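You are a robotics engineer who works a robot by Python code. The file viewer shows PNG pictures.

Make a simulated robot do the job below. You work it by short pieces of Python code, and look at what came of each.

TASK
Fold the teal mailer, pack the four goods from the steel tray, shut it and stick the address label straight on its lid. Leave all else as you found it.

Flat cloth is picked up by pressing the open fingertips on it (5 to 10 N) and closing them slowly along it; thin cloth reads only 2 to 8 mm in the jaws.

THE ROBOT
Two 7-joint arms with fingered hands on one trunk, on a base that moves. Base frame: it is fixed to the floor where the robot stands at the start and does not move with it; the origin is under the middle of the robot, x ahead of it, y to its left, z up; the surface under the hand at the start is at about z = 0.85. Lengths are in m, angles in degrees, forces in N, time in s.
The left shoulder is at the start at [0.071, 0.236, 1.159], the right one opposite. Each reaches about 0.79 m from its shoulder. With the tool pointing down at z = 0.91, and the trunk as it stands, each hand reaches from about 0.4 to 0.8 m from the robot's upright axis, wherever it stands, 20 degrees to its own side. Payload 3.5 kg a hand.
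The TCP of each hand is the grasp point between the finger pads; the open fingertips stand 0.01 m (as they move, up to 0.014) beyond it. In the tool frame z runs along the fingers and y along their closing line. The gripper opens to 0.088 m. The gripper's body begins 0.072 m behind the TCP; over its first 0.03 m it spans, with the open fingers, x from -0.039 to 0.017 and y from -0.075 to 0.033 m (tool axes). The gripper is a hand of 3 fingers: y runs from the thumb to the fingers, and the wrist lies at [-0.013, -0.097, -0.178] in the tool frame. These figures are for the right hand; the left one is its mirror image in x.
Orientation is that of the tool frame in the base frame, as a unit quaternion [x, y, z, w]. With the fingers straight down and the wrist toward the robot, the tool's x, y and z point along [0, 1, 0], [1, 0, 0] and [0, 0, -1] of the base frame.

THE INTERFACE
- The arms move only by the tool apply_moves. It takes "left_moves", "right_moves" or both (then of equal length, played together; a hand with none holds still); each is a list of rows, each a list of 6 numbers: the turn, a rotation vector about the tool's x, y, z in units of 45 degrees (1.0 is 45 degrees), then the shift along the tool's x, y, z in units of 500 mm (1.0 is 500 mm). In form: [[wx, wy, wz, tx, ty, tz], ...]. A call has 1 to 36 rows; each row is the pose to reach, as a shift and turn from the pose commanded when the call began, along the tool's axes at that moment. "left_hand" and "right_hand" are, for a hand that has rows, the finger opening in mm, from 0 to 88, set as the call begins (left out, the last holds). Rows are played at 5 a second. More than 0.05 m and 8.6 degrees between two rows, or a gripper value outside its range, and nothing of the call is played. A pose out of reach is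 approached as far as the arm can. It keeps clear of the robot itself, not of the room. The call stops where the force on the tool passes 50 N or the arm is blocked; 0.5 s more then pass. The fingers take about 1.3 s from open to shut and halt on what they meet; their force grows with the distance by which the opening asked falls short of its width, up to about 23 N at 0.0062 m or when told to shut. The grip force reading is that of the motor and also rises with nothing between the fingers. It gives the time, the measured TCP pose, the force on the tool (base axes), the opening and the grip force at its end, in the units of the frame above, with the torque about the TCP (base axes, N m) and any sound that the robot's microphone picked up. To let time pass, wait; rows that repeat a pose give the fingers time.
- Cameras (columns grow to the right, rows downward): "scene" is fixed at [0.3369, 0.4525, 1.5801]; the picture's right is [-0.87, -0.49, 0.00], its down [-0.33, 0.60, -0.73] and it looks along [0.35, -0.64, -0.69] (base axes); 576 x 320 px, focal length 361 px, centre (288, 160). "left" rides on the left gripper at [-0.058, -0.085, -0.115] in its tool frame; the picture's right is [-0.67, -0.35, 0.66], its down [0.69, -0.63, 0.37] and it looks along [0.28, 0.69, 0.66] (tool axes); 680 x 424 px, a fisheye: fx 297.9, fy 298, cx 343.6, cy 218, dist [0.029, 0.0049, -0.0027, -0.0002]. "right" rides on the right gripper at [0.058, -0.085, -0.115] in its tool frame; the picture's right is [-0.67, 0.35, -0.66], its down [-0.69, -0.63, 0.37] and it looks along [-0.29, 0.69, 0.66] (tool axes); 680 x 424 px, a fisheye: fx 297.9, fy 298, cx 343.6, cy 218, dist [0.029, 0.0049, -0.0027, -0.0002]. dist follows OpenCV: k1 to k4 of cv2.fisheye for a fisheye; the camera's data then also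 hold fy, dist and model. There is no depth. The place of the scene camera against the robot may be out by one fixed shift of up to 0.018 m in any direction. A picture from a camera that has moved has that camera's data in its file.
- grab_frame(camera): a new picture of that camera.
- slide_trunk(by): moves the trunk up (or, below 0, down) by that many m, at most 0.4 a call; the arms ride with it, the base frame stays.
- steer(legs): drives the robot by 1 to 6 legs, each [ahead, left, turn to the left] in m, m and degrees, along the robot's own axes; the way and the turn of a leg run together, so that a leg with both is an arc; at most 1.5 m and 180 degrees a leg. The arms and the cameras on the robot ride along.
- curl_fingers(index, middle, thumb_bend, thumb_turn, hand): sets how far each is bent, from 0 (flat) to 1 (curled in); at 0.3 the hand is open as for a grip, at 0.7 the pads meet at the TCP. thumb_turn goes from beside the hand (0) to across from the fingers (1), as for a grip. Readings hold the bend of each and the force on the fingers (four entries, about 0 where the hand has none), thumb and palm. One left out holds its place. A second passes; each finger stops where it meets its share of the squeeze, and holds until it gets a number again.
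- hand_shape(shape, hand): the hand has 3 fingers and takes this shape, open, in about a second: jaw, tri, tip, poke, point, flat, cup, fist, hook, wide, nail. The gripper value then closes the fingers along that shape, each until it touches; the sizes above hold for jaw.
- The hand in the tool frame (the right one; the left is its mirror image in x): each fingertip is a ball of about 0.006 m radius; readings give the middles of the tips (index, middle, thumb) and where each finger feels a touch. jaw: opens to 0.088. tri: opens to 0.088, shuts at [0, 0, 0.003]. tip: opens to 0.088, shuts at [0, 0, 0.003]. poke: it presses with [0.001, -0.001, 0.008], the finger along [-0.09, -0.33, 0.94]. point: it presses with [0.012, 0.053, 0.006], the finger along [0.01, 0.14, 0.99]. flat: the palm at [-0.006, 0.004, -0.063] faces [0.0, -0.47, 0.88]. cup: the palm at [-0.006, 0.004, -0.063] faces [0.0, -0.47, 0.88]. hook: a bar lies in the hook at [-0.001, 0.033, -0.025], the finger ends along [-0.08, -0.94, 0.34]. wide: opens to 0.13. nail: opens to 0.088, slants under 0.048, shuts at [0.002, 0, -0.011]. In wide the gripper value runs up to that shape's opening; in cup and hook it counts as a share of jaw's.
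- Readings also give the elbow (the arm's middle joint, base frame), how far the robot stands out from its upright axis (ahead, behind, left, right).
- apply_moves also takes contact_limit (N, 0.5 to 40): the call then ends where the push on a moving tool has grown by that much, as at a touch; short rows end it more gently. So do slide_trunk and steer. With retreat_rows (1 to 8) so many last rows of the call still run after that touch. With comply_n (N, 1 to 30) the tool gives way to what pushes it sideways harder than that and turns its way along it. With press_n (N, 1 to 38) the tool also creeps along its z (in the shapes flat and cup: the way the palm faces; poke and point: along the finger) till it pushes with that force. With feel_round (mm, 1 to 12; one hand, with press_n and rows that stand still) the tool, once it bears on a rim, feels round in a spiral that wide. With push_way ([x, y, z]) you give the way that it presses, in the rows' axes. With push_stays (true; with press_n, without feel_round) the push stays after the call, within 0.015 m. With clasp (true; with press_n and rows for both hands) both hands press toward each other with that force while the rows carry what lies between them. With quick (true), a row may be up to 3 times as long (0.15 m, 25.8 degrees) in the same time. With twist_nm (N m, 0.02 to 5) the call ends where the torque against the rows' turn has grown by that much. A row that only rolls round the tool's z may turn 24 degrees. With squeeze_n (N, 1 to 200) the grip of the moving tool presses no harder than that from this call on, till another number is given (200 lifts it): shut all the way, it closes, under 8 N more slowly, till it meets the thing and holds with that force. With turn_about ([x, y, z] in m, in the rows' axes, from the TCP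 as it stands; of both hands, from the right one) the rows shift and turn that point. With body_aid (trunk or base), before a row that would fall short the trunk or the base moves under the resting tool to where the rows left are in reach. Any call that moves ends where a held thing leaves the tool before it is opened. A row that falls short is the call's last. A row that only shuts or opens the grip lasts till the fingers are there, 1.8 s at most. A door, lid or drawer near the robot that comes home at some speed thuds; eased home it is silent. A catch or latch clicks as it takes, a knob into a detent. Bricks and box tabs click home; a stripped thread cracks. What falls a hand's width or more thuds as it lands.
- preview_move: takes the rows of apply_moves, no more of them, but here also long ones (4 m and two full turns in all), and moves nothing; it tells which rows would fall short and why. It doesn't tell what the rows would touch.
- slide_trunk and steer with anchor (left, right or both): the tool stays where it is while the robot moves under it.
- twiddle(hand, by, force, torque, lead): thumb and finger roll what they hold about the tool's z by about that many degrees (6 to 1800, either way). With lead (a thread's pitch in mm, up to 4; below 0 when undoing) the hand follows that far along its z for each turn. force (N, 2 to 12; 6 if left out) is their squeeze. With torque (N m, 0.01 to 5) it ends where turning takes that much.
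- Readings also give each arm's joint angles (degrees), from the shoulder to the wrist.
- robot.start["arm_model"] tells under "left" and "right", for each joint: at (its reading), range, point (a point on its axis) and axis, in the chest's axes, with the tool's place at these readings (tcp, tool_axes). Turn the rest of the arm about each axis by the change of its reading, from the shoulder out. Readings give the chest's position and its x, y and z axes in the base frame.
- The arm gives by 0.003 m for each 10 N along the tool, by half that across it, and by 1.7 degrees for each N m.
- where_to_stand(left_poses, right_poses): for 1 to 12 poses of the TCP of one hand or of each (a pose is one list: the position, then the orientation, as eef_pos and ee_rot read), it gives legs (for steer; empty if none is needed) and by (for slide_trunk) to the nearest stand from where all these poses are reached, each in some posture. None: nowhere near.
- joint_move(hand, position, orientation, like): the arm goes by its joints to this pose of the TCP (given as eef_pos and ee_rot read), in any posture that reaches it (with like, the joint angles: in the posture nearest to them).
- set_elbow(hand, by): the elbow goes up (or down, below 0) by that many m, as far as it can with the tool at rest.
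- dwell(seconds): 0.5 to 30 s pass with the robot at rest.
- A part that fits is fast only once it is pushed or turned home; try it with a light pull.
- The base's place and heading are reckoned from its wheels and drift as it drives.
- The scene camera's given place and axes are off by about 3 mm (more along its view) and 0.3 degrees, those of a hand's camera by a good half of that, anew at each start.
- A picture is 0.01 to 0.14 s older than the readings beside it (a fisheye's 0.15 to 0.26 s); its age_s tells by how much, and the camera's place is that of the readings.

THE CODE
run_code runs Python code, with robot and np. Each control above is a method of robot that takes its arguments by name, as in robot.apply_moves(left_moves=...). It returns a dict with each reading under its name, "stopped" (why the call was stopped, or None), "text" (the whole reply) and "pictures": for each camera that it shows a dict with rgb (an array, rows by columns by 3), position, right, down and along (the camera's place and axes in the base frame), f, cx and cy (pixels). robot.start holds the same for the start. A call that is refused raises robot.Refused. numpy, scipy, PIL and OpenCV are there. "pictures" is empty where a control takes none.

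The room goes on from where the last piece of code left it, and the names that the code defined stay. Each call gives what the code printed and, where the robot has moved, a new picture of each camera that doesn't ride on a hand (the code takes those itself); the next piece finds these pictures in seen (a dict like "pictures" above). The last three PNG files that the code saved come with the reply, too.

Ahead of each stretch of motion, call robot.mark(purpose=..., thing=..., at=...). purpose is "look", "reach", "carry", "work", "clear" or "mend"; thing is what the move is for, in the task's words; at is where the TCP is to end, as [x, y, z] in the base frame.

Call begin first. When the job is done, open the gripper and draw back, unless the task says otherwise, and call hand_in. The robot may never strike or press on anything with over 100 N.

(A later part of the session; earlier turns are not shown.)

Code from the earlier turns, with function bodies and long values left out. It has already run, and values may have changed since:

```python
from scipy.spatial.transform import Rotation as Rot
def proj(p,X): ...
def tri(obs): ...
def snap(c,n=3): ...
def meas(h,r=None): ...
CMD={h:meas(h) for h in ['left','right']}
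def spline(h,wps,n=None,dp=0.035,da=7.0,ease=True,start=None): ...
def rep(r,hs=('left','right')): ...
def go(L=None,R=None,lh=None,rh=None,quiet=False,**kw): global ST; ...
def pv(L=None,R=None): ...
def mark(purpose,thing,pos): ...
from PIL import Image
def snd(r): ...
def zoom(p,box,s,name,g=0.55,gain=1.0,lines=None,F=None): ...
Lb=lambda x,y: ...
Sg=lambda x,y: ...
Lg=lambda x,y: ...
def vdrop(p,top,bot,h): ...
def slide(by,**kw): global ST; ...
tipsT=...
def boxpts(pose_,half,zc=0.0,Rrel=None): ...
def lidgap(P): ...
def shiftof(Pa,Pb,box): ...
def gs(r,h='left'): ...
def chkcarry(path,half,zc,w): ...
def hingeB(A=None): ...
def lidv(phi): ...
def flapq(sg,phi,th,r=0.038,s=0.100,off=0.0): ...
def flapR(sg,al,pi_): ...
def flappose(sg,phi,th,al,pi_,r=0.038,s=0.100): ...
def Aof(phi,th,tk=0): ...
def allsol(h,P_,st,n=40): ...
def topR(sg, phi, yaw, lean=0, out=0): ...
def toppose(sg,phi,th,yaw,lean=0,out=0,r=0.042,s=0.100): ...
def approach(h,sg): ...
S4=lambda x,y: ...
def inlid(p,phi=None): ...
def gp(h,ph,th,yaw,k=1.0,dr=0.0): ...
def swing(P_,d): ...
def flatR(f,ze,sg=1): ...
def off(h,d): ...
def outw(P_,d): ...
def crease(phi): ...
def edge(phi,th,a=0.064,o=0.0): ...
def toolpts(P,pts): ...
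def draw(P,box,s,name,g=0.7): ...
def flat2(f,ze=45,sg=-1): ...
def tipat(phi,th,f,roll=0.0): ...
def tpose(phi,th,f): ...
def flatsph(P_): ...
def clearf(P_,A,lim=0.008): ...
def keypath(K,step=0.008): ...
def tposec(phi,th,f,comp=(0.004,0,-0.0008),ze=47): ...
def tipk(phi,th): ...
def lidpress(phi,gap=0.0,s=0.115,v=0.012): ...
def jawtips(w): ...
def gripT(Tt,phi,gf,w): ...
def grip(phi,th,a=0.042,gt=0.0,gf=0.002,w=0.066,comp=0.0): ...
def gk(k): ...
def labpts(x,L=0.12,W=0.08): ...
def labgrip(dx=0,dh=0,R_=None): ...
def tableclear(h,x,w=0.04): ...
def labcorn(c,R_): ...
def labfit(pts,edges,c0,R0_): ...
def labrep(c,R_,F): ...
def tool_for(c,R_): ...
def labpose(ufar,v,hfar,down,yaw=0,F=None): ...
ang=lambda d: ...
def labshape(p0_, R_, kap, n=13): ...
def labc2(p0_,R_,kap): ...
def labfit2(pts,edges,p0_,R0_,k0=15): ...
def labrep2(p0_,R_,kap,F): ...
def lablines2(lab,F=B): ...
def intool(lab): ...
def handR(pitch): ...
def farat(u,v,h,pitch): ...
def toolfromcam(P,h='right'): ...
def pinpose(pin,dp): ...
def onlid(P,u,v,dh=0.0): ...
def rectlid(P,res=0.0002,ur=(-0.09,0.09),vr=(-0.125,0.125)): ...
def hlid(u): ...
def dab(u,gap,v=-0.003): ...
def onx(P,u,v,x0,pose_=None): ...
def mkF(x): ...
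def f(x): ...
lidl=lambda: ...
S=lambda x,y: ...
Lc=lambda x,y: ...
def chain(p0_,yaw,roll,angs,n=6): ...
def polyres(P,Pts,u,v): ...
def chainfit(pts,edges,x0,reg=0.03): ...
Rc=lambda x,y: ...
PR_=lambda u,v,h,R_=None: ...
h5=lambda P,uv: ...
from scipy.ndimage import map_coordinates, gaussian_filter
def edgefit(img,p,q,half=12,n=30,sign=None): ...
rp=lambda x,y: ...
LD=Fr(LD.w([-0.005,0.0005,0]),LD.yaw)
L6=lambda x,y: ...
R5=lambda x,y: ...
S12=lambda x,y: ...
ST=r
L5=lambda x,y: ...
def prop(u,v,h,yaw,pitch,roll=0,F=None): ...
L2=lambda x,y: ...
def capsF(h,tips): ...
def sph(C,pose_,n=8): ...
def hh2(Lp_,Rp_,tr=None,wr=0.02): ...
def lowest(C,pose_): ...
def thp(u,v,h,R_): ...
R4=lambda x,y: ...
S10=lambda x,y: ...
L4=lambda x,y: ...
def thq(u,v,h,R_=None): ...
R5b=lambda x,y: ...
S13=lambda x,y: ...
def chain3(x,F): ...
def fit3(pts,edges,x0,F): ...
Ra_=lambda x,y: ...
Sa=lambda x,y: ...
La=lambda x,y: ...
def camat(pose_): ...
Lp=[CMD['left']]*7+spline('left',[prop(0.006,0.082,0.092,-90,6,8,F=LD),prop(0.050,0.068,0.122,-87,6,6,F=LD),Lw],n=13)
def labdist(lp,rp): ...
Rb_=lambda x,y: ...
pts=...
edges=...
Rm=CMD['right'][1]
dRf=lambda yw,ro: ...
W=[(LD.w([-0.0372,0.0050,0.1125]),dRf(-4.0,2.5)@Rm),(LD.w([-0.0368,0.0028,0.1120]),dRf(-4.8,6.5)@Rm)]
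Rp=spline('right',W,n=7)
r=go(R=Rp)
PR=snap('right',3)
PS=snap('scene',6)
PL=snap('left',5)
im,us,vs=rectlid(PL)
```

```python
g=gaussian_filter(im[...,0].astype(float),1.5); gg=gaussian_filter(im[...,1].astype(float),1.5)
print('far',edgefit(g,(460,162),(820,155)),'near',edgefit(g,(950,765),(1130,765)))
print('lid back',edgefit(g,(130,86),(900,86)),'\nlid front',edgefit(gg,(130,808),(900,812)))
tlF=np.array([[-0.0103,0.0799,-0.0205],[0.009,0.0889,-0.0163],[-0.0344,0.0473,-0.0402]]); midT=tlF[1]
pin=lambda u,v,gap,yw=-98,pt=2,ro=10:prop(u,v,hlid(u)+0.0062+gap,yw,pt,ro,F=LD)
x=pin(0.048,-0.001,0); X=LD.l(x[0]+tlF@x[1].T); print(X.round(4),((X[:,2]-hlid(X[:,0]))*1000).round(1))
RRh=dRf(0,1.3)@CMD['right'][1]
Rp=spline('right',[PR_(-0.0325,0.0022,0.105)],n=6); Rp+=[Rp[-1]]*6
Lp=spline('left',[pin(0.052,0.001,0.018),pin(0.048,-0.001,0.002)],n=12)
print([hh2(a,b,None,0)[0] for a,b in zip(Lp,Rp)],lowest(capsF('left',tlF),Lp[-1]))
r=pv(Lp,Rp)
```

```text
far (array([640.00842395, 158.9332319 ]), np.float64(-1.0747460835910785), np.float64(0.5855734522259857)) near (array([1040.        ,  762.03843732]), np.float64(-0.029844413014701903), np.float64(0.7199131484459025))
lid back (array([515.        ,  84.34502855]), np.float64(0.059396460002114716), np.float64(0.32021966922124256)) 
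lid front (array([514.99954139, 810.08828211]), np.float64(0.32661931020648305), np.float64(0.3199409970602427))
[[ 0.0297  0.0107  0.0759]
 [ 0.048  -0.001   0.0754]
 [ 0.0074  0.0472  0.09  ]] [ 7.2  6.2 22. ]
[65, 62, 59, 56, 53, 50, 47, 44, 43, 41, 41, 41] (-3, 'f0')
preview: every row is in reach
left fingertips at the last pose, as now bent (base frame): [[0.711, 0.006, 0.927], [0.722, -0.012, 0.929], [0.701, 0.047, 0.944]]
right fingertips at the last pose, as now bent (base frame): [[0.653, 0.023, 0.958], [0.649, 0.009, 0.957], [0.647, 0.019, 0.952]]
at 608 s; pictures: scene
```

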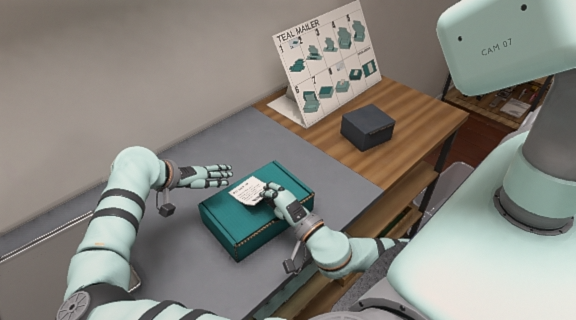

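```python
mark('carry','address label',Rp[-1][0])
r=go(R=Rp[:6]); snd(r)
PR=snap('right',3); PL=snap('left',5)
im,us,vs=rectlid(PL); Image.fromarray(im).save('rect.png')
zoom(PR,(170,170,420,380),5,'r.png',g=0.7)
g=gaussian_filter(im[...,0].astype(float),1.5); gg=gaussian_filter(im[...,1].astype(float),1.5)
print('far',edgefit(g,(465,158),(810,155),half=16))
print('lid back',edgefit(g,(130,86),(900,86)),'\nlid front',edgefit(gg,(130,808),(880,812)))
```

```text
R tcp [-0.0299 -0.0019  0.1048] err [-0.8 -0.2 -0.2] F [ 0.3  0.2 -0.3] w 0.0 g 20.1 ff [11.4, 7.9, 0.0, 0.0, 18.4, 0.0] 
   tips [[-0.0255, 0.0046, 0.1063], [-0.0247, -0.013, 0.1056], [-0.0295, -0.0017, 0.1003]] q [6, 2, -49, 100, -79, -63, 105] elb [-0.4  -0.25  0.07]
t 609.7 | right_touch: [[0.0057, -0.0004, 0.0016], [-0.0118, -0.0002, 0.0032], [-0.0001, -0.0004, 0.0027]] | right joints allow a turn about the tool's z of: [20.0, -290.0]
far (array([637.51646231, 158.39316525]), np.float64(-4.621811254128951), np.float64(12.534675010321287))
lid back (array([515.        ,  84.33269114]), np.float64(0.061005352652946876), np.float64(0.38329849740187644)) 
lid front (array([505.00044732, 809.91612726]), np.float64(0.15422314013941796), np.float64(1.7632179665386931))
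at 610 s; pictures: scene, rect.png, r.png
```

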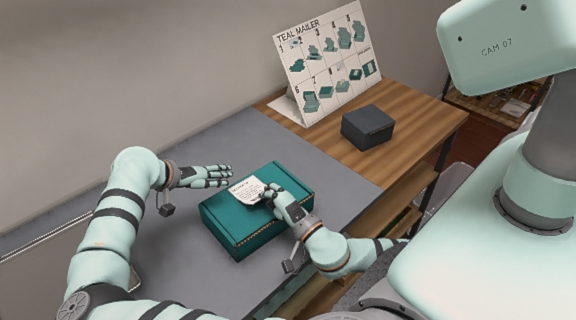

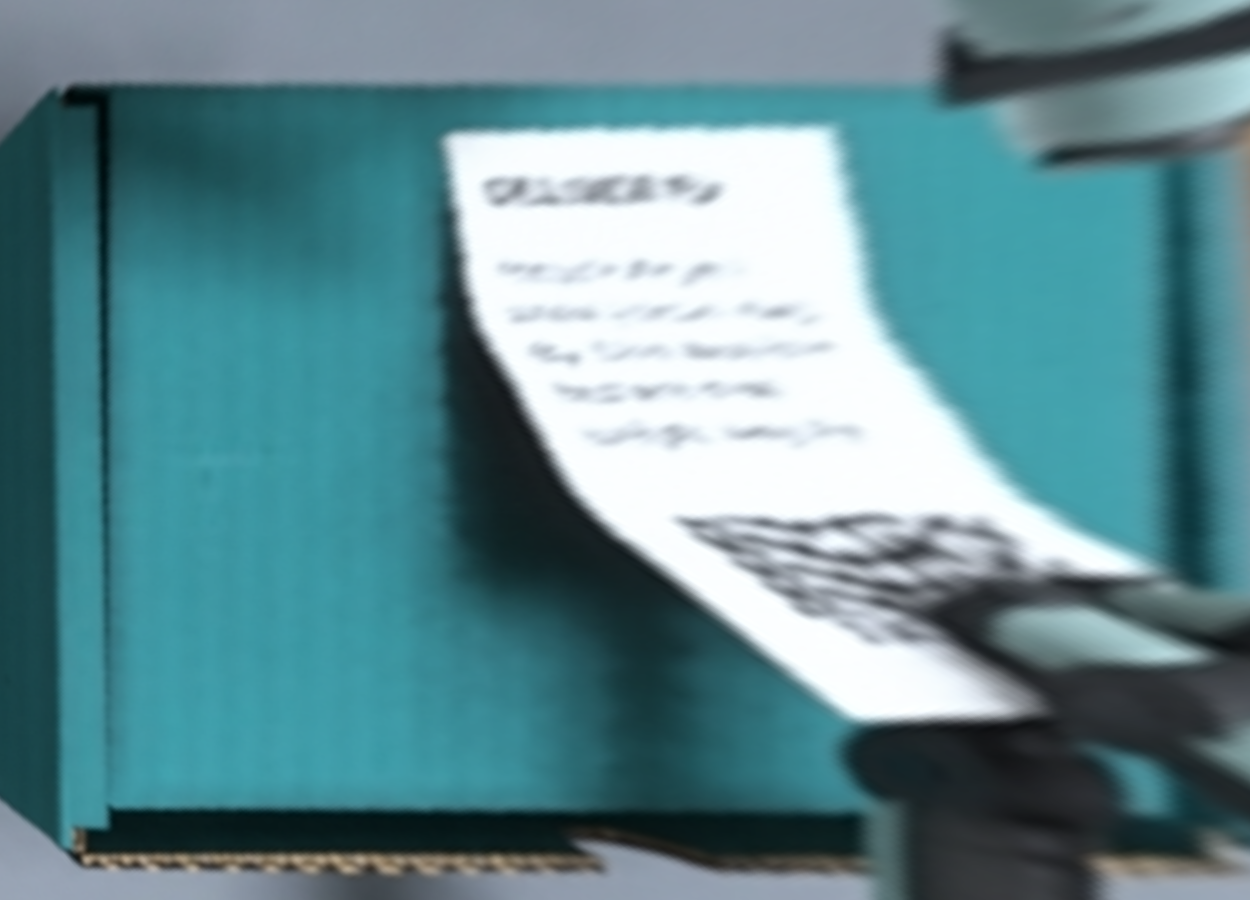

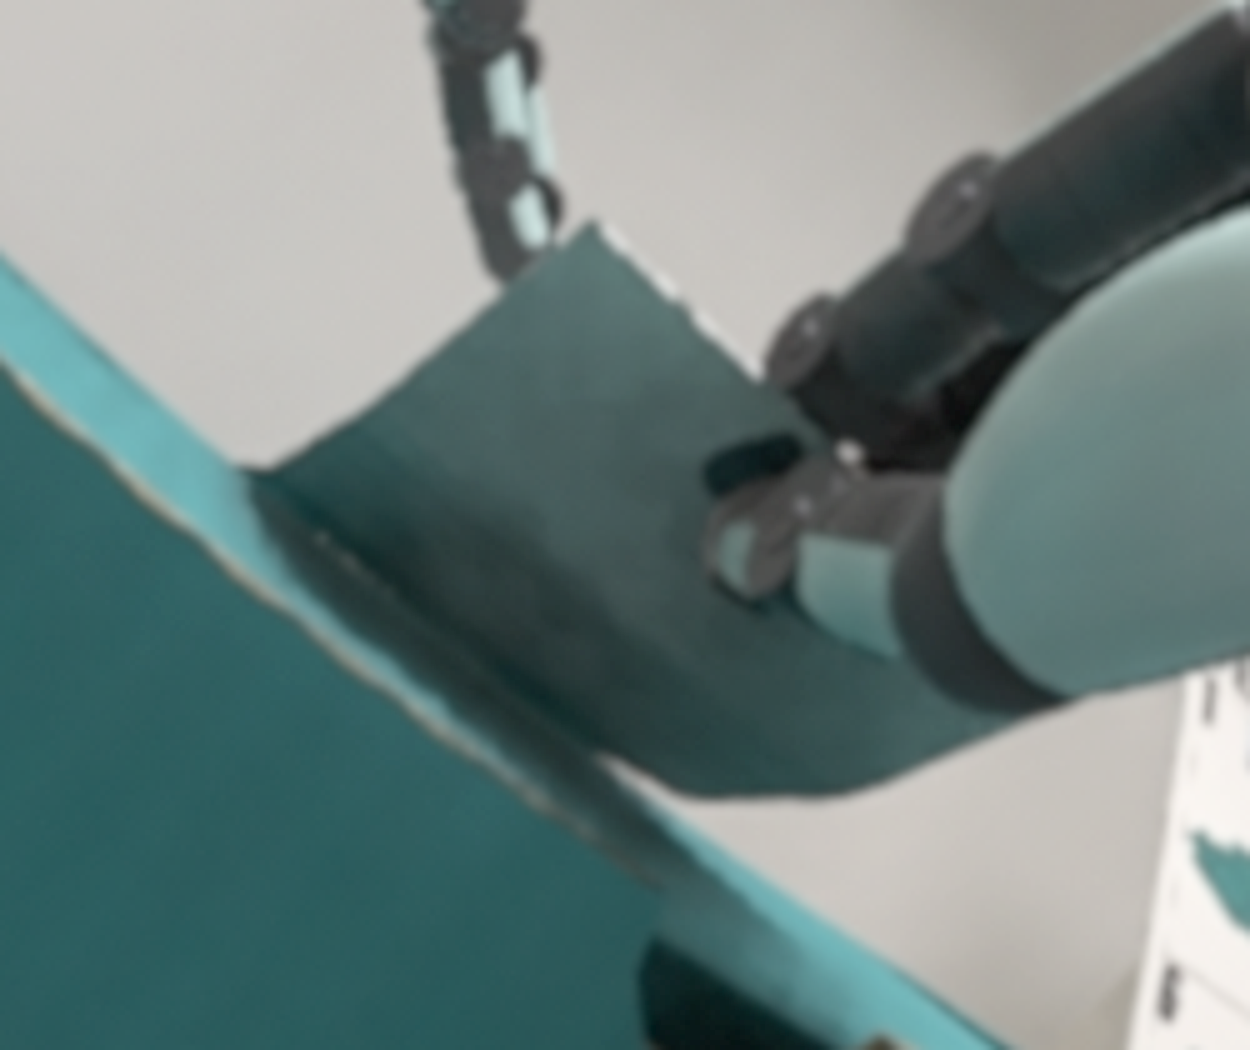

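```python
RRh=dRf(-1.0,0)@CMD['right'][1]
Rp=spline('right',[PR_(-0.0350,0.0034,0.1045)],n=4); Rp+=[Rp[-1]]*8
Lp=spline('left',[pin(0.053,0.001,0.016),pin(0.050,-0.001,0.000)],n=12)
mark('work','address label',Lp[-1][0])
r=go(L=Lp,R=Rp); snd(r); print(tipsT('left',LD))
PR=snap('right',3); PL=snap('left',5); PS=snap('scene',8)
im,us,vs=rectlid(PL); Image.fromarray(im).save('rect.png')
zoom(PR,(130,150,380,360),5,'r.png',g=0.7)
Image.fromarray(rectlid(PS)[0]).save('s.png')
```

```text
L tcp [0.0594 0.0832 0.0564] err [-0.6  0.2  1.6] F [-0.2  0.8  0.6] w 0.0 g 0.0 ff [1.0, 0.0, 0.0, 0.0, 0.0, 0.0] 
   tips [[0.0359, 0.0073, 0.0759], [0.0524, -0.0055, 0.0773], [0.0124, 0.0437, 0.092]] q [63, 35, -58, 67, 122, -72, -56] elb [-0.19  0.33  0.27]
R tcp [-0.0316 -0.0008  0.1042] err [ 0.  -0.3 -0.3] F [0.7 0.6 0.3] w 0.0 g 20.8 ff [11.9, 7.9, 0.0, 0.1, 19.6, 0.0] 
   tips [[-0.0279, 0.0044, 0.1053], [-0.0277, -0.0107, 0.1046], [-0.0316, -0.0002, 0.099]] q [6, 1, -49, 100, -79, -64, 105] elb [-0.4  -0.24  0.07]
t 612.6 | left_touch: [[-0.0103, 0.0784, -0.0127], -, -] | right_touch: [[0.0052, -0.0004, 0.0024], [-0.0096, -0.0009, 0.0032], [-0.0013, -0.0004, 0.0035]] | left joints allow a turn about the tool's z of: [60.0, -190.0] | right joints allow a turn about the tool's z of: [20.0, -290.0]
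[[ 0.0325  0.0114  0.0759]
 [ 0.049  -0.0013  0.0773]
 [ 0.0089  0.0477  0.092 ]]
at 613 s; pictures: scene, rect.png, r.png, s.png
```

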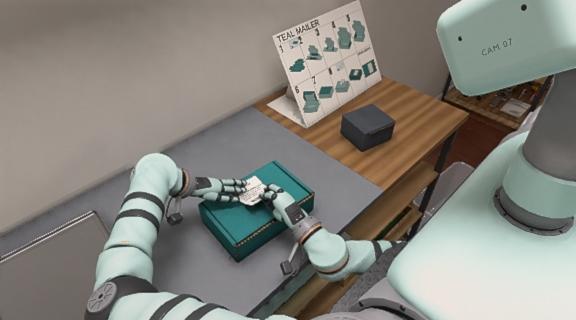

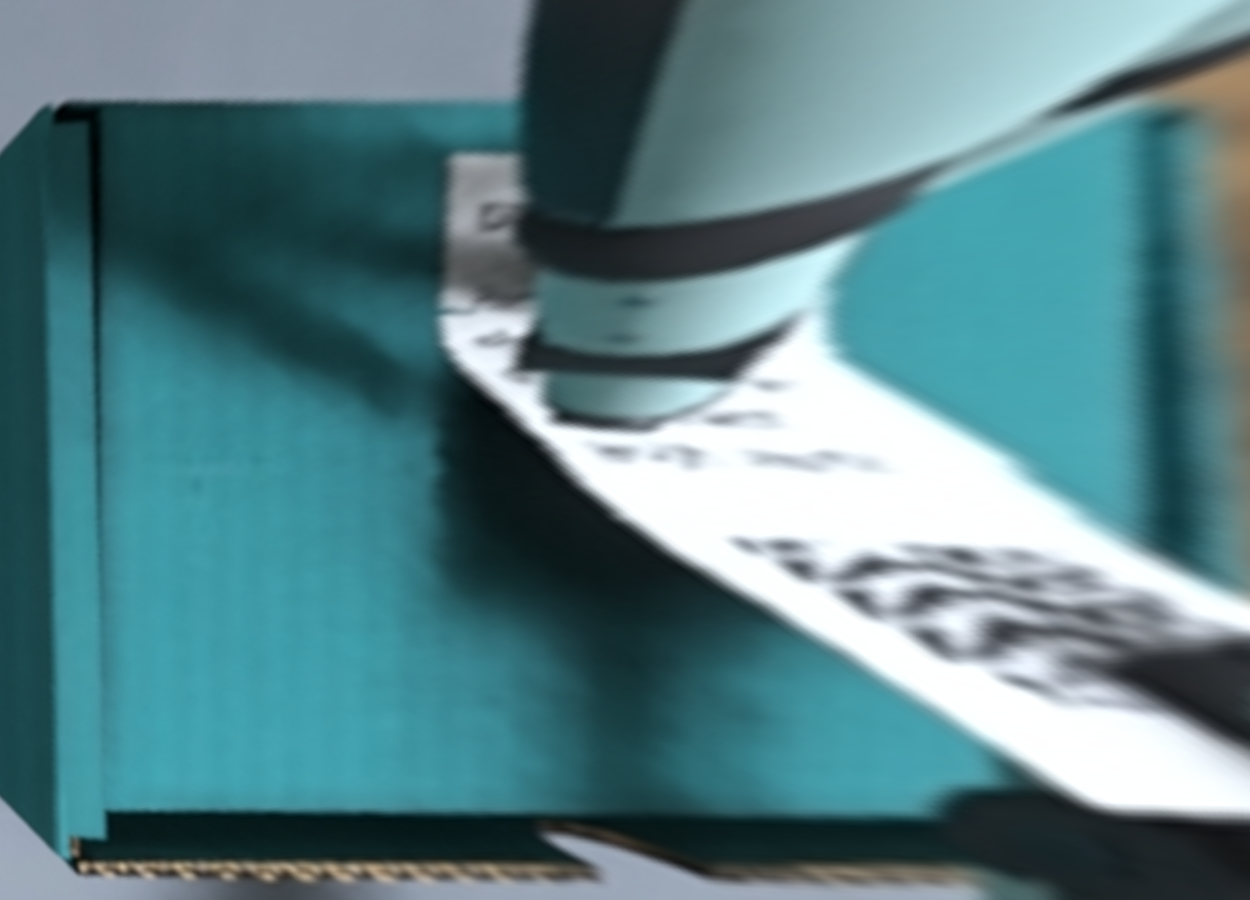

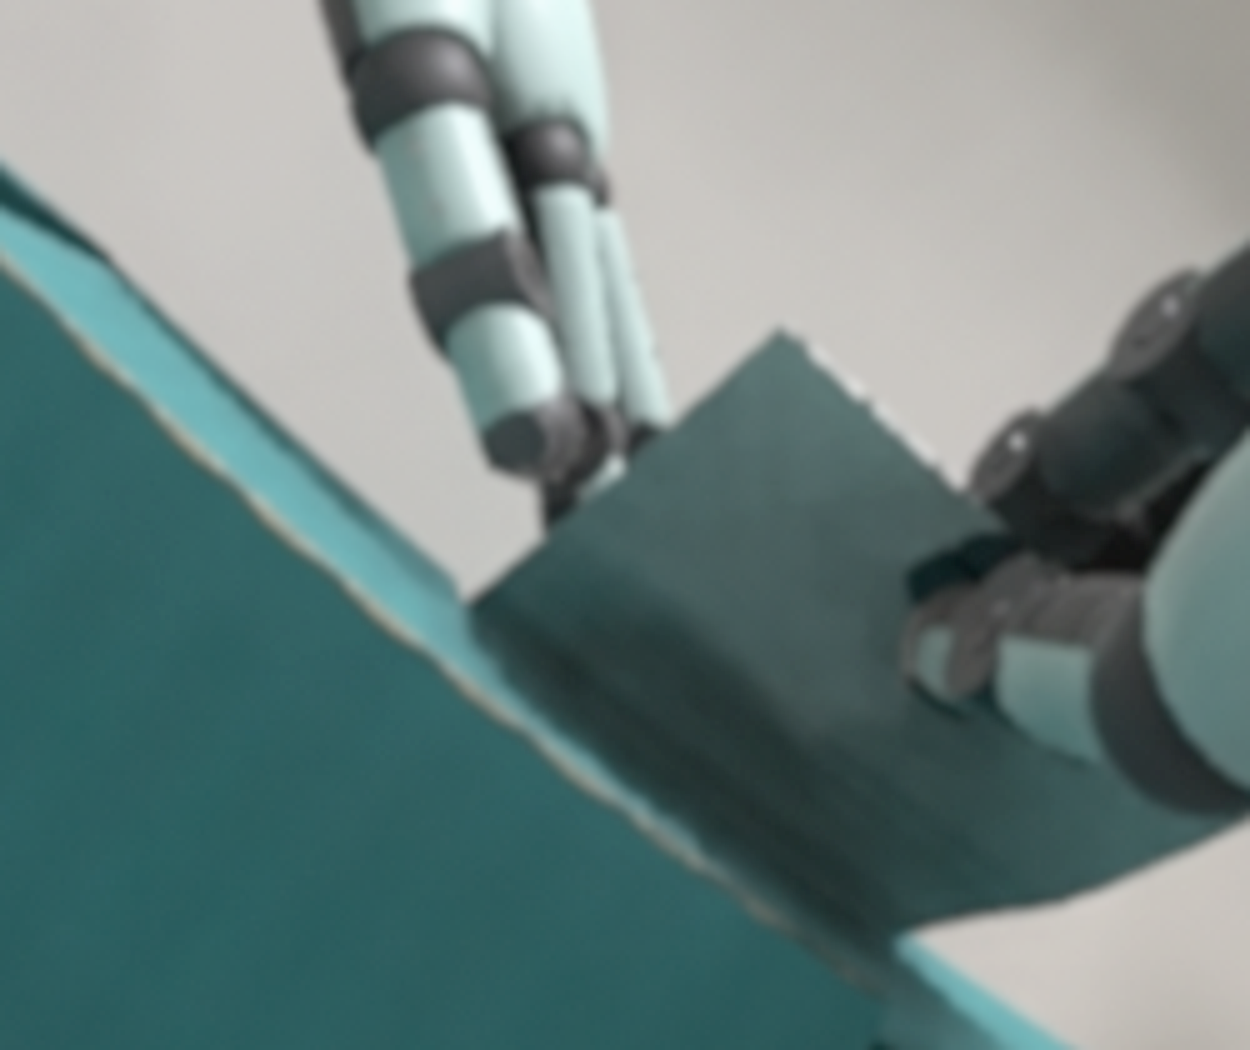

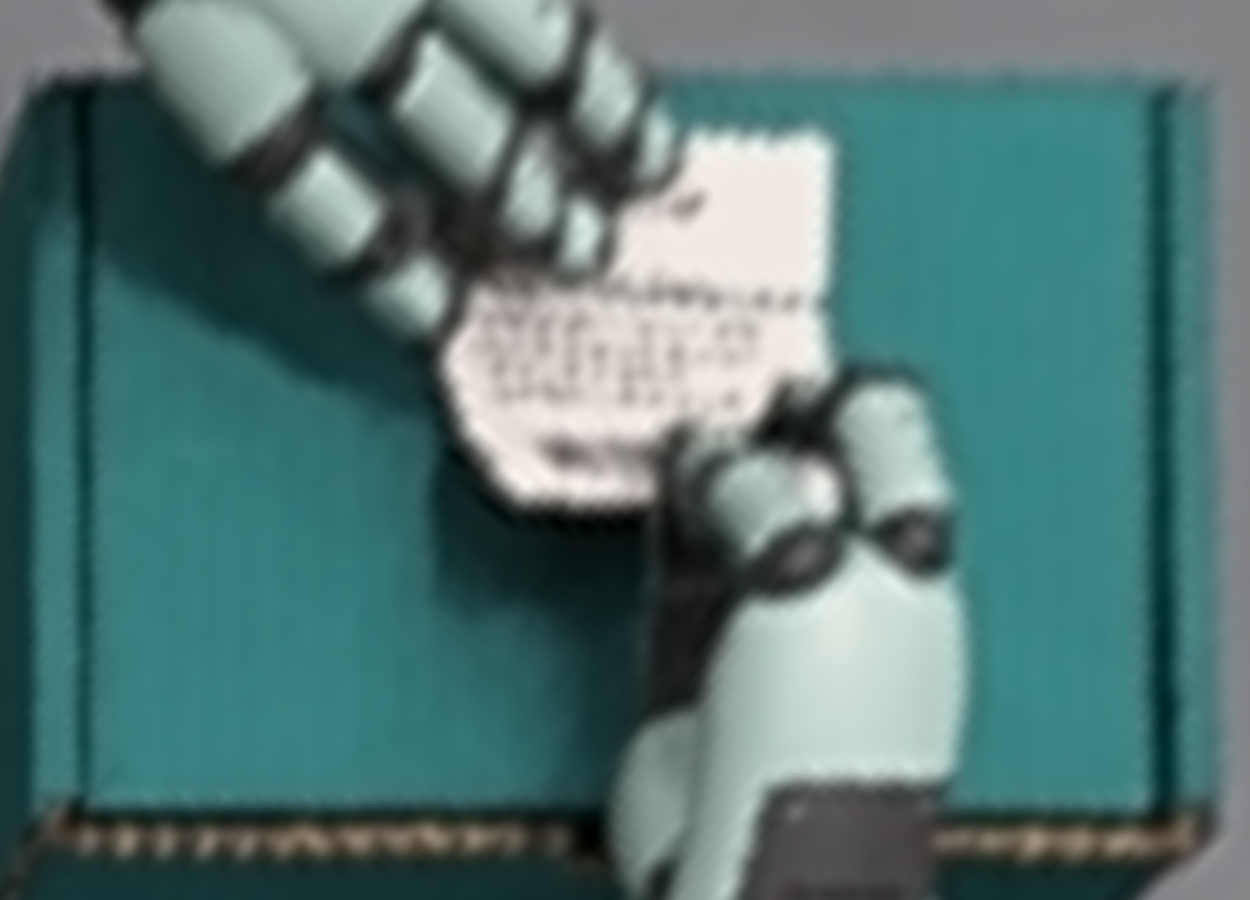

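```python
PL=snap('left',10); PS=snap('scene',14)
im=rectlid(PL)[0]; ims=rectlid(PS)[0]
g=gaussian_filter(im[...,0].astype(float),1.5); gg=gaussian_filter(im[...,1].astype(float),1.5)
print('L cam far',edgefit(g,(458,154),(512,154),n=12),'left',edgefit(g,(447,165),(442,325)),'near',edgefit(g,(1115,811),(1240,818)))
print('lid back',edgefit(g,(120,101),(510,102)),'\nlid front',edgefit(gg,(120,812),(900,818)))
gs_=gaussian_filter(ims[...,0].astype(float),3); ggs=gaussian_filter(ims[...,1].astype(float),3)
print('S far',edgefit(gs_,(705,137),(815,135),half=20),'right',edgefit(gs_,(835,155),(828,300),half=20),'near',edgefit(gs_,(530,508),(640,510),half=20))
print('S lid back',edgefit(gs_,(690,75),(1140,78),half=20),'right gap',edgefit(ggs,(1150,120),(1150,780),half=14,sign=1))
Image.fromarray(im[80:420,400:900]).resize((1250,850),Image.BICUBIC).save('rect.png')
Rc_=lambda x,y:(130+x/5,150+y/5)
pts=[(PL,'FL',*rp(447,153)),(PL,'NL',*rp(1098,810)),(PR,'NL',*Rc_(783,326))]
rs=lambda x,y:(lambda uv:(uv[0]+.5,uv[1]+.5))(proj(PS,LD.w([0.09-y*0.0002,0.125-x*0.0002,hlid(0.09-y*0.0002)])))
edges=[(PL,'L',*rp(442,320)),(PL,'L',*rp(530,435)),(PL,'L',*rp(760,605)),(PL,'R',*rp(900,388)),(PL,'R',*rp(1150,545)),(PL,'N',*rp(1240,818)),(PR,'L',*Rc_(470,605)),(PR,'R',*Rc_(905,935)),(PR,'R',*Rc_(1070,897)),(PR,'R',*Rc_(1230,830)),(PR,'N',*Rc_(965,492))]
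xl,Lf,Rg=fit3(pts,edges,[-43,0,112,0,0,40,30,-2],LD)
```

```text
L cam far (array([485.        , 153.49073173]), np.float64(0.4949383522386412), np.float64(0.1866600267932731)) left (array([445.31631405, 245.02550981]), np.float64(93.4897121237672), np.float64(0.5709176373016681)) near (array([1177.54775014,  813.64731884]), np.float64(3.255457605102818), np.float64(0.38569160142953646))
lid back (array([315.00062368, 101.25676382]), np.float64(-0.021216477551050123), np.float64(0.3473118546024764)) 
lid front (array([510.01261391, 813.36019123]), np.float64(0.44648159297752604), np.float64(0.502724346218206))
S far (array([759.97754473, 134.76496009]), np.float64(0.7734693235593101), np.float64(1.8188973752785802)) right (array([828.8277712 , 227.37099585]), np.float64(93.26377927323495), np.float64(1.4840651895745032)) near (array([585.11419048, 502.71952377]), np.float64(2.0374425559180094), np.float64(1.1361871497416518))
S lid back (array([915.01231371,  74.65294336]), np.float64(0.35179533204349384), np.float64(1.266510560563073)) right gap (array([1148.59017733,  450.        ]), np.float64(89.66975778752169), np.float64(0.8051238302753196))
res [-0.   0.9  1.1  0.3  0.4  0.1  1.  -0.5 -0.   0.4 -0.1 -0.  -0.6 -0.3
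  1.1 -0.4  1.4 -0.9]
near [-43.1   3.  109.4] yaw,roll [-2.8 -1.6] angs [38. 27. -2.] FL [0.0603 0.0348 0.0688] FR [ 0.0566 -0.0411  0.071 ]
at 613 s; pictures: rect.png
```

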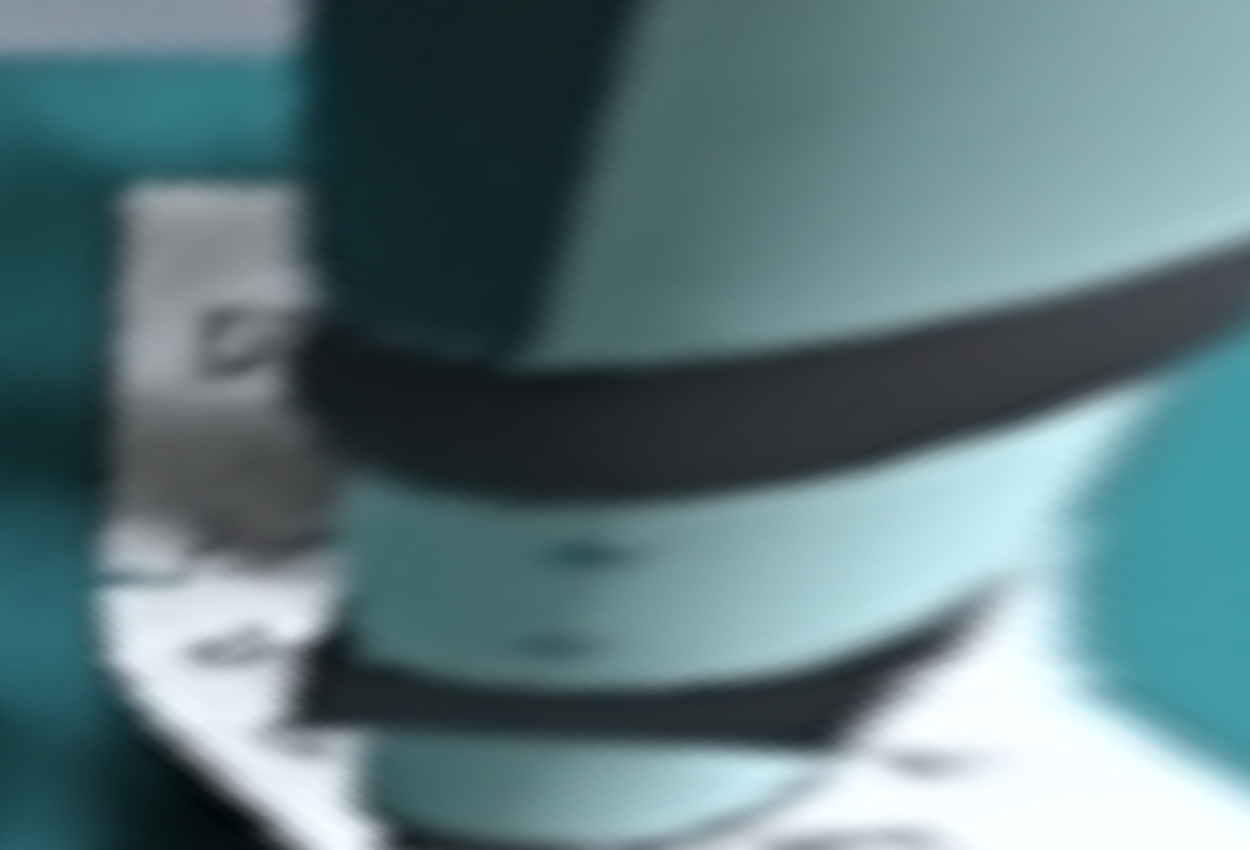

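```python
RRh=dRf(2.3,0.8)@CMD['right'][1]
Rp=spline('right',[PR_(-0.0345,0.0003,0.1045)],n=5)
mark('work','address label',Rp[-1][0])
r=go(R=Rp); snd(r); rep(r,['left'])
PL=snap('left',8); PS=snap('scene',10); PR=snap('right',3)
im=rectlid(PL)[0]; ims=rectlid(PS)[0]; Image.fromarray(im).save('rect.png'); Image.fromarray(ims).save('s.png')
g=gaussian_filter(im[...,0].astype(float),1.5); gg=gaussian_filter(im[...,1].astype(float),1.5)
print('L cam far',edgefit(g,(458,154),(512,154),n=12),'left',edgefit(g,(447,165),(445,325)))
print('lid back',edgefit(g,(120,101),(510,102)),'\nlid front',edgefit(gg,(120,812),(900,818)),LD.l(PL['position']))
zoom(PR,(130,150,380,360),5,'r.png',g=0.7);
```

```text
R tcp [-0.0324 -0.0035  0.1041] err [-1.3  0.1 -0.4] F [ 0.1 -0.2  0.6] w 0.0 g 20.3 ff [12.0, 7.9, 0.0, 0.0, 19.8, 0.0] 
   tips [[-0.029, 0.0017, 0.1053], [-0.0282, -0.0133, 0.1044], [-0.0325, -0.0029, 0.0989]] q [6, 3, -49, 101, -78, -62, 106] elb [-0.4  -0.25  0.07]
t 614.1 | right_touch: [[0.0051, -0.0002, 0.0024], [-0.0104, -0.0007, 0.0026], [-0.0012, -0.0005, 0.0033]] | right joints allow a turn about the tool's z of: [20.0, -280.0]
L tcp [0.0595 0.0834 0.0561] err [-0.5  0.4  1.3] F [-1.1  0.5  0.4] w 0.0 g 0.0 ff [0.0, 0.1, 0.0, 0.0, 0.1, 0.0] 
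   tips [[0.0354, 0.0068, 0.0783], [0.053, -0.0061, 0.0774], [0.0126, 0.0438, 0.0917]] q [63, 35, -58, 67, 122, -72, -56] elb [-0.19  0.33  0.27]
t 614.1 | right_touch: [[0.0051, -0.0002, 0.0024], [-0.0104, -0.0007, 0.0026], [-0.0012, -0.0005, 0.0033]] | right joints allow a turn about the tool's z of: [20.0, -280.0]
L cam far (array([485.        , 147.33216019]), np.float64(-7.932607019177082), np.float64(2.605824696626505)) left (array([457.33976074, 245.14174701]), np.float64(90.85793098887423), np.float64(0.11092244055956092))
lid back (array([315.0097824 ,  97.68486391]), np.float64(-0.05869259446387887), np.float64(0.48189678967332567)) 
lid front (array([510.01659572, 812.84255663]), np.float64(0.29755268963569975), np.float64(0.474128932381716)) [-0.00781902  0.18582188  0.1553    ]
at 614 s; pictures: scene, rect.png, s.png, r.png
```

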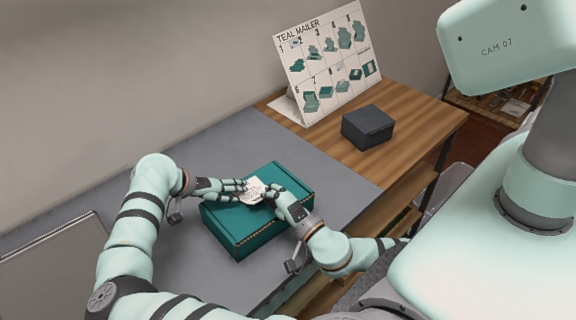

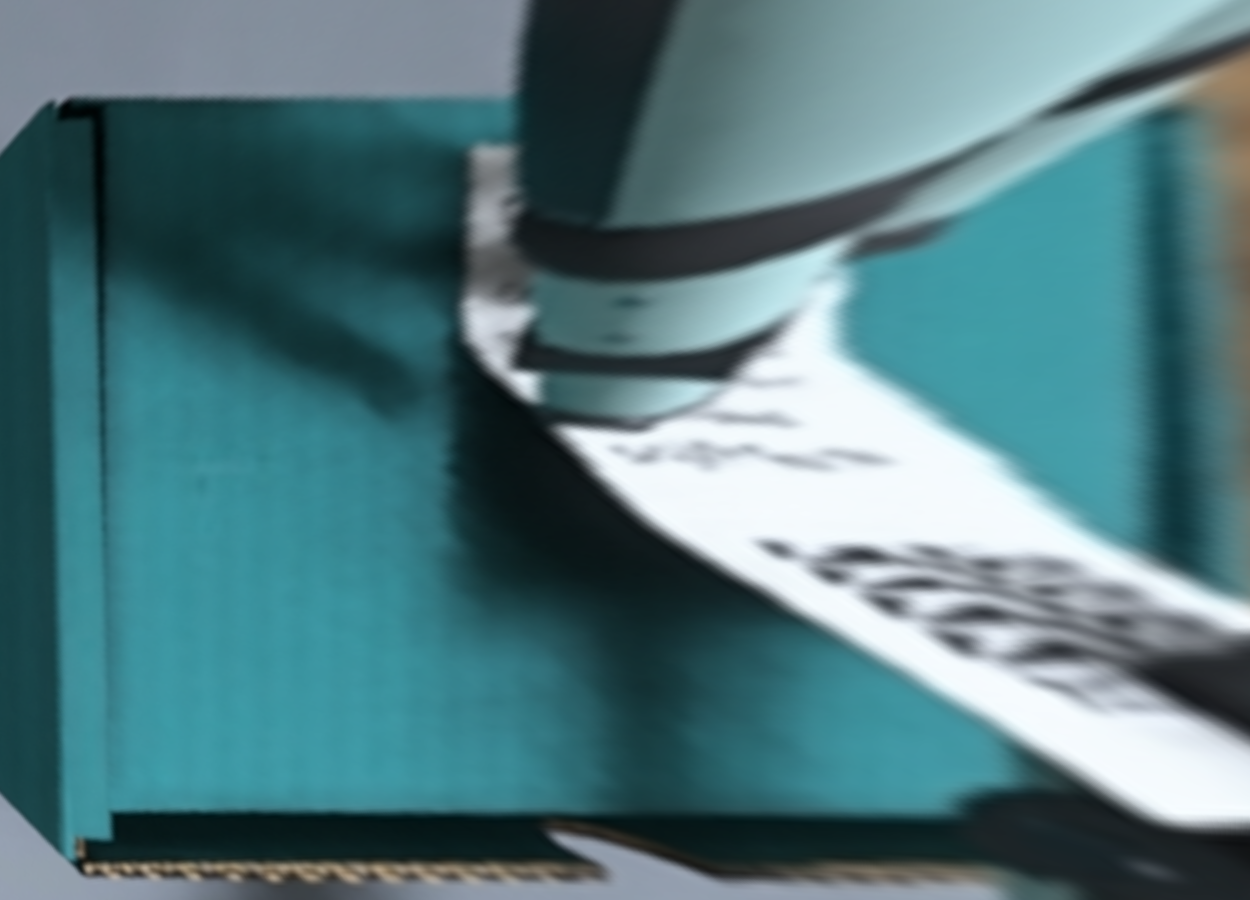

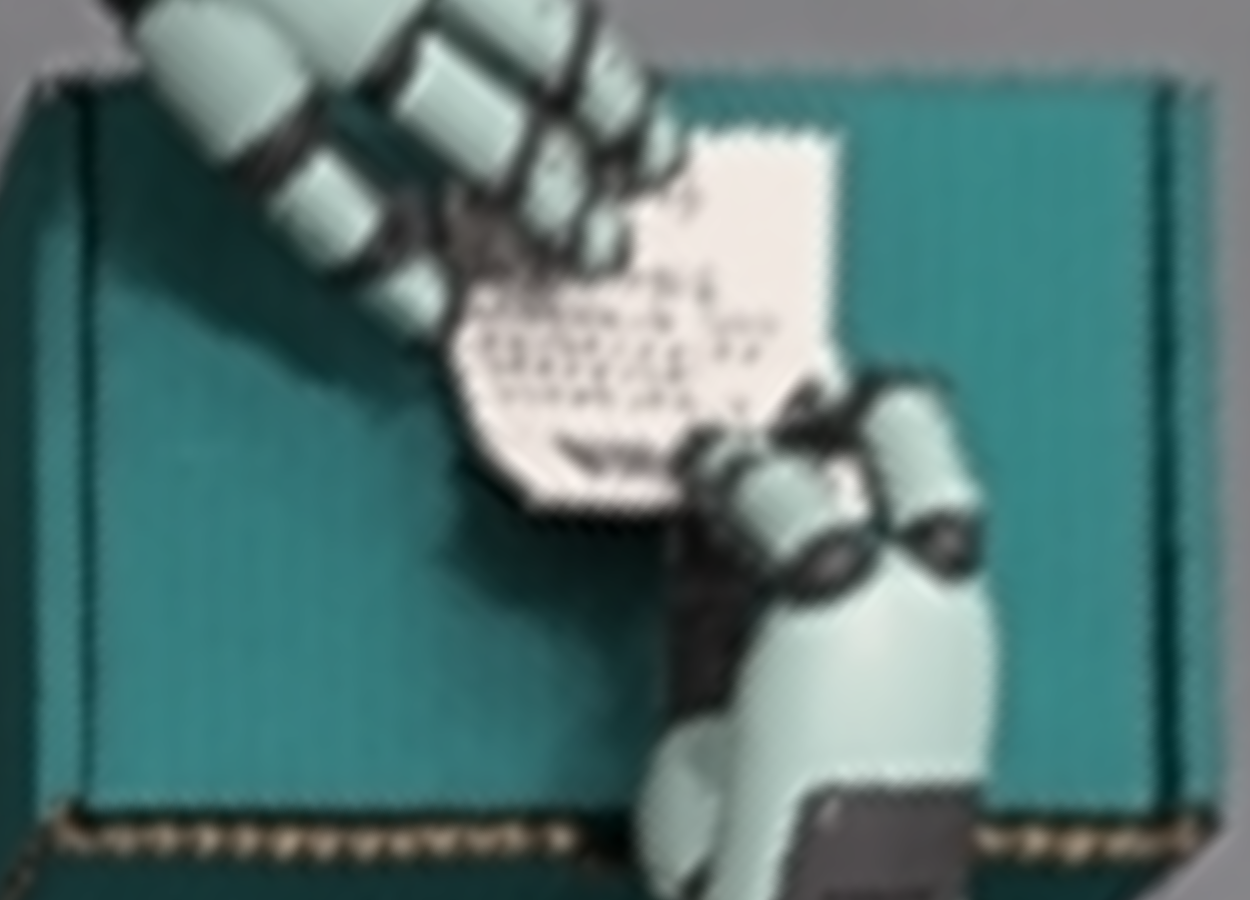

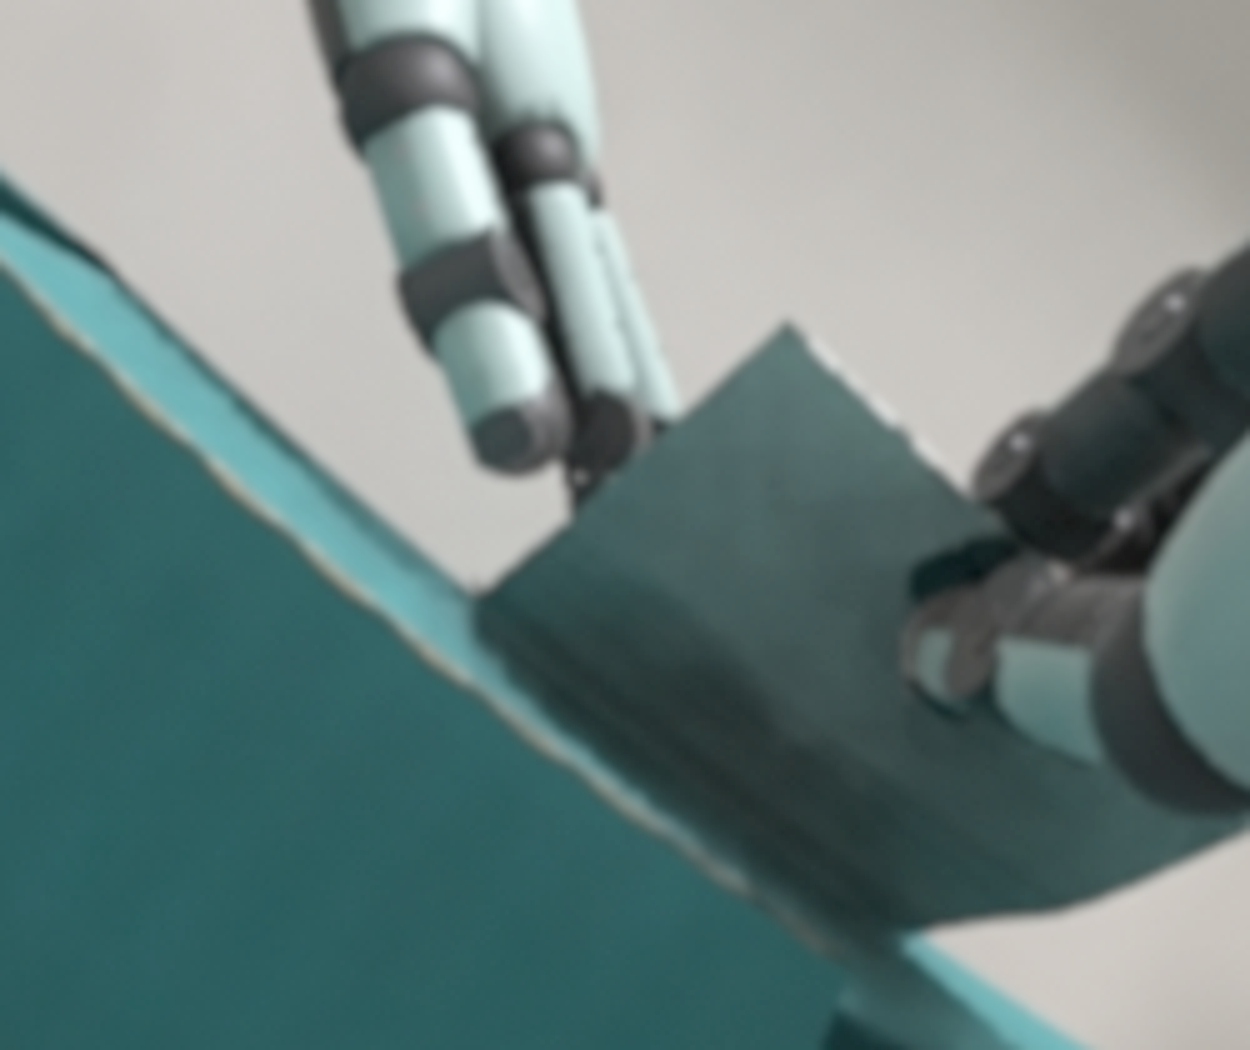

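```python
g=gaussian_filter(im[...,0].astype(float),1.5)
print('far',edgefit(g,(478,146),(510,146),n=8),'left',edgefit(g,(469,160),(462,310)),'near',edgefit(g,(1165,826),(1245,830)))
gs_=gaussian_filter(ims[...,0].astype(float),3); ggs=gaussian_filter(ims[...,1].astype(float),3)
print('S far',edgefit(gs_,(705,133),(822,133),half=20),'right',edgefit(gs_,(838,155),(832,320),half=20),'near',edgefit(gs_,(545,508),(665,510),half=20))
print('S lid back',edgefit(gs_,(690,75),(1140,78),half=20),'right gap',edgefit(ggs,(1150,120),(1150,780),half=14,sign=1))
pts=[(PL,'FL',*rp(470,146)),(PL,'NL',*rp(1150,824)),(PR,'NL',*Rc_(790,319)),(PS,'FR',*rs(840,133))]
edges=[(PL,'L',*rp(462,320)),(PL,'L',*rp(560,440)),(PL,'L',*rp(790,612)),(PL,'R',*rp(900,385)),(PL,'R',*rp(1150,548)),(PL,'N',*rp(1245,830)),(PR,'L',*Rc_(478,598)),(PR,'R',*Rc_(910,935)),(PR,'R',*Rc_(1060,910)),(PR,'R',*Rc_(1230,838)),(PR,'N',*Rc_(965,488))]
xl,Lf,Rg=fit3(pts,edges,[-43,0,112,0,0,40,30,-2],LD)
for k,obs in (('NL',[h5(PL,rp(1150,824)),h5(PR,Rc_(790,319))]),('H1L',[h5(PL,rp(464,340)),h5(PR,Rc_(474,600))]),('H1R',[h5(PL,rp(843,350)),h5(PR,Rc_(900,935))])):
    X,e=tri(obs); print(k,LD.l(X).round(4),np.round(e,4))
zoom(PL,(270,40,470,260),6,'l.png',g=1.3);
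```

```text
far (array([494.        , 145.09088487]), np.float64(1.0707286185349745), np.float64(0.33650938964296784)) left (array([467.74860678, 235.10493498]), np.float64(93.22873521875114), np.float64(0.7580632052762775)) near (array([1205.14921119,  825.01577623]), np.float64(1.2855330401820961), np.float64(1.013563183936902))
S far (array([763.5       , 131.51768948]), np.float64(1.1213644389502158), np.float64(1.822040246491109)) right (array([833.15282431, 237.43282997]), np.float64(91.91388158639246), np.float64(0.3564004573698477)) near (array([605.06718895, 504.96866313]), np.float64(2.6295877160956196), np.float64(0.8620415438141044))
S lid back (array([915.01480242,  74.27963631]), np.float64(0.19372248480594118), np.float64(1.1664487315026728)) right gap (array([1151.23967247,  450.        ]), np.float64(89.50694042274122), np.float64(0.7111671597017796))
res [-0.3  0.7 -0.4 -1.  -1.2  1.3  0.7  1.   0.   0.2 -0.1 -0.3 -0.3 -0.4
 -0.2  0.3  0.9 -0.6  0.4 -0.8]
near [-43.3  -0.5 109.9] yaw,roll [-1.5 -0.1] angs [40. 24. -2.] FL [0.0596 0.0349 0.0717] FR [ 0.0576 -0.0411  0.0718]
NL [-0.0421  0.0376  0.1101] [0.0007 0.0007]
H1L [0.021  0.0374 0.071 ] [0.0003 0.0003]
H1R [ 0.0194 -0.038   0.0701] [0.0004 0.0004]
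at 614 s; pictures: l.png
```

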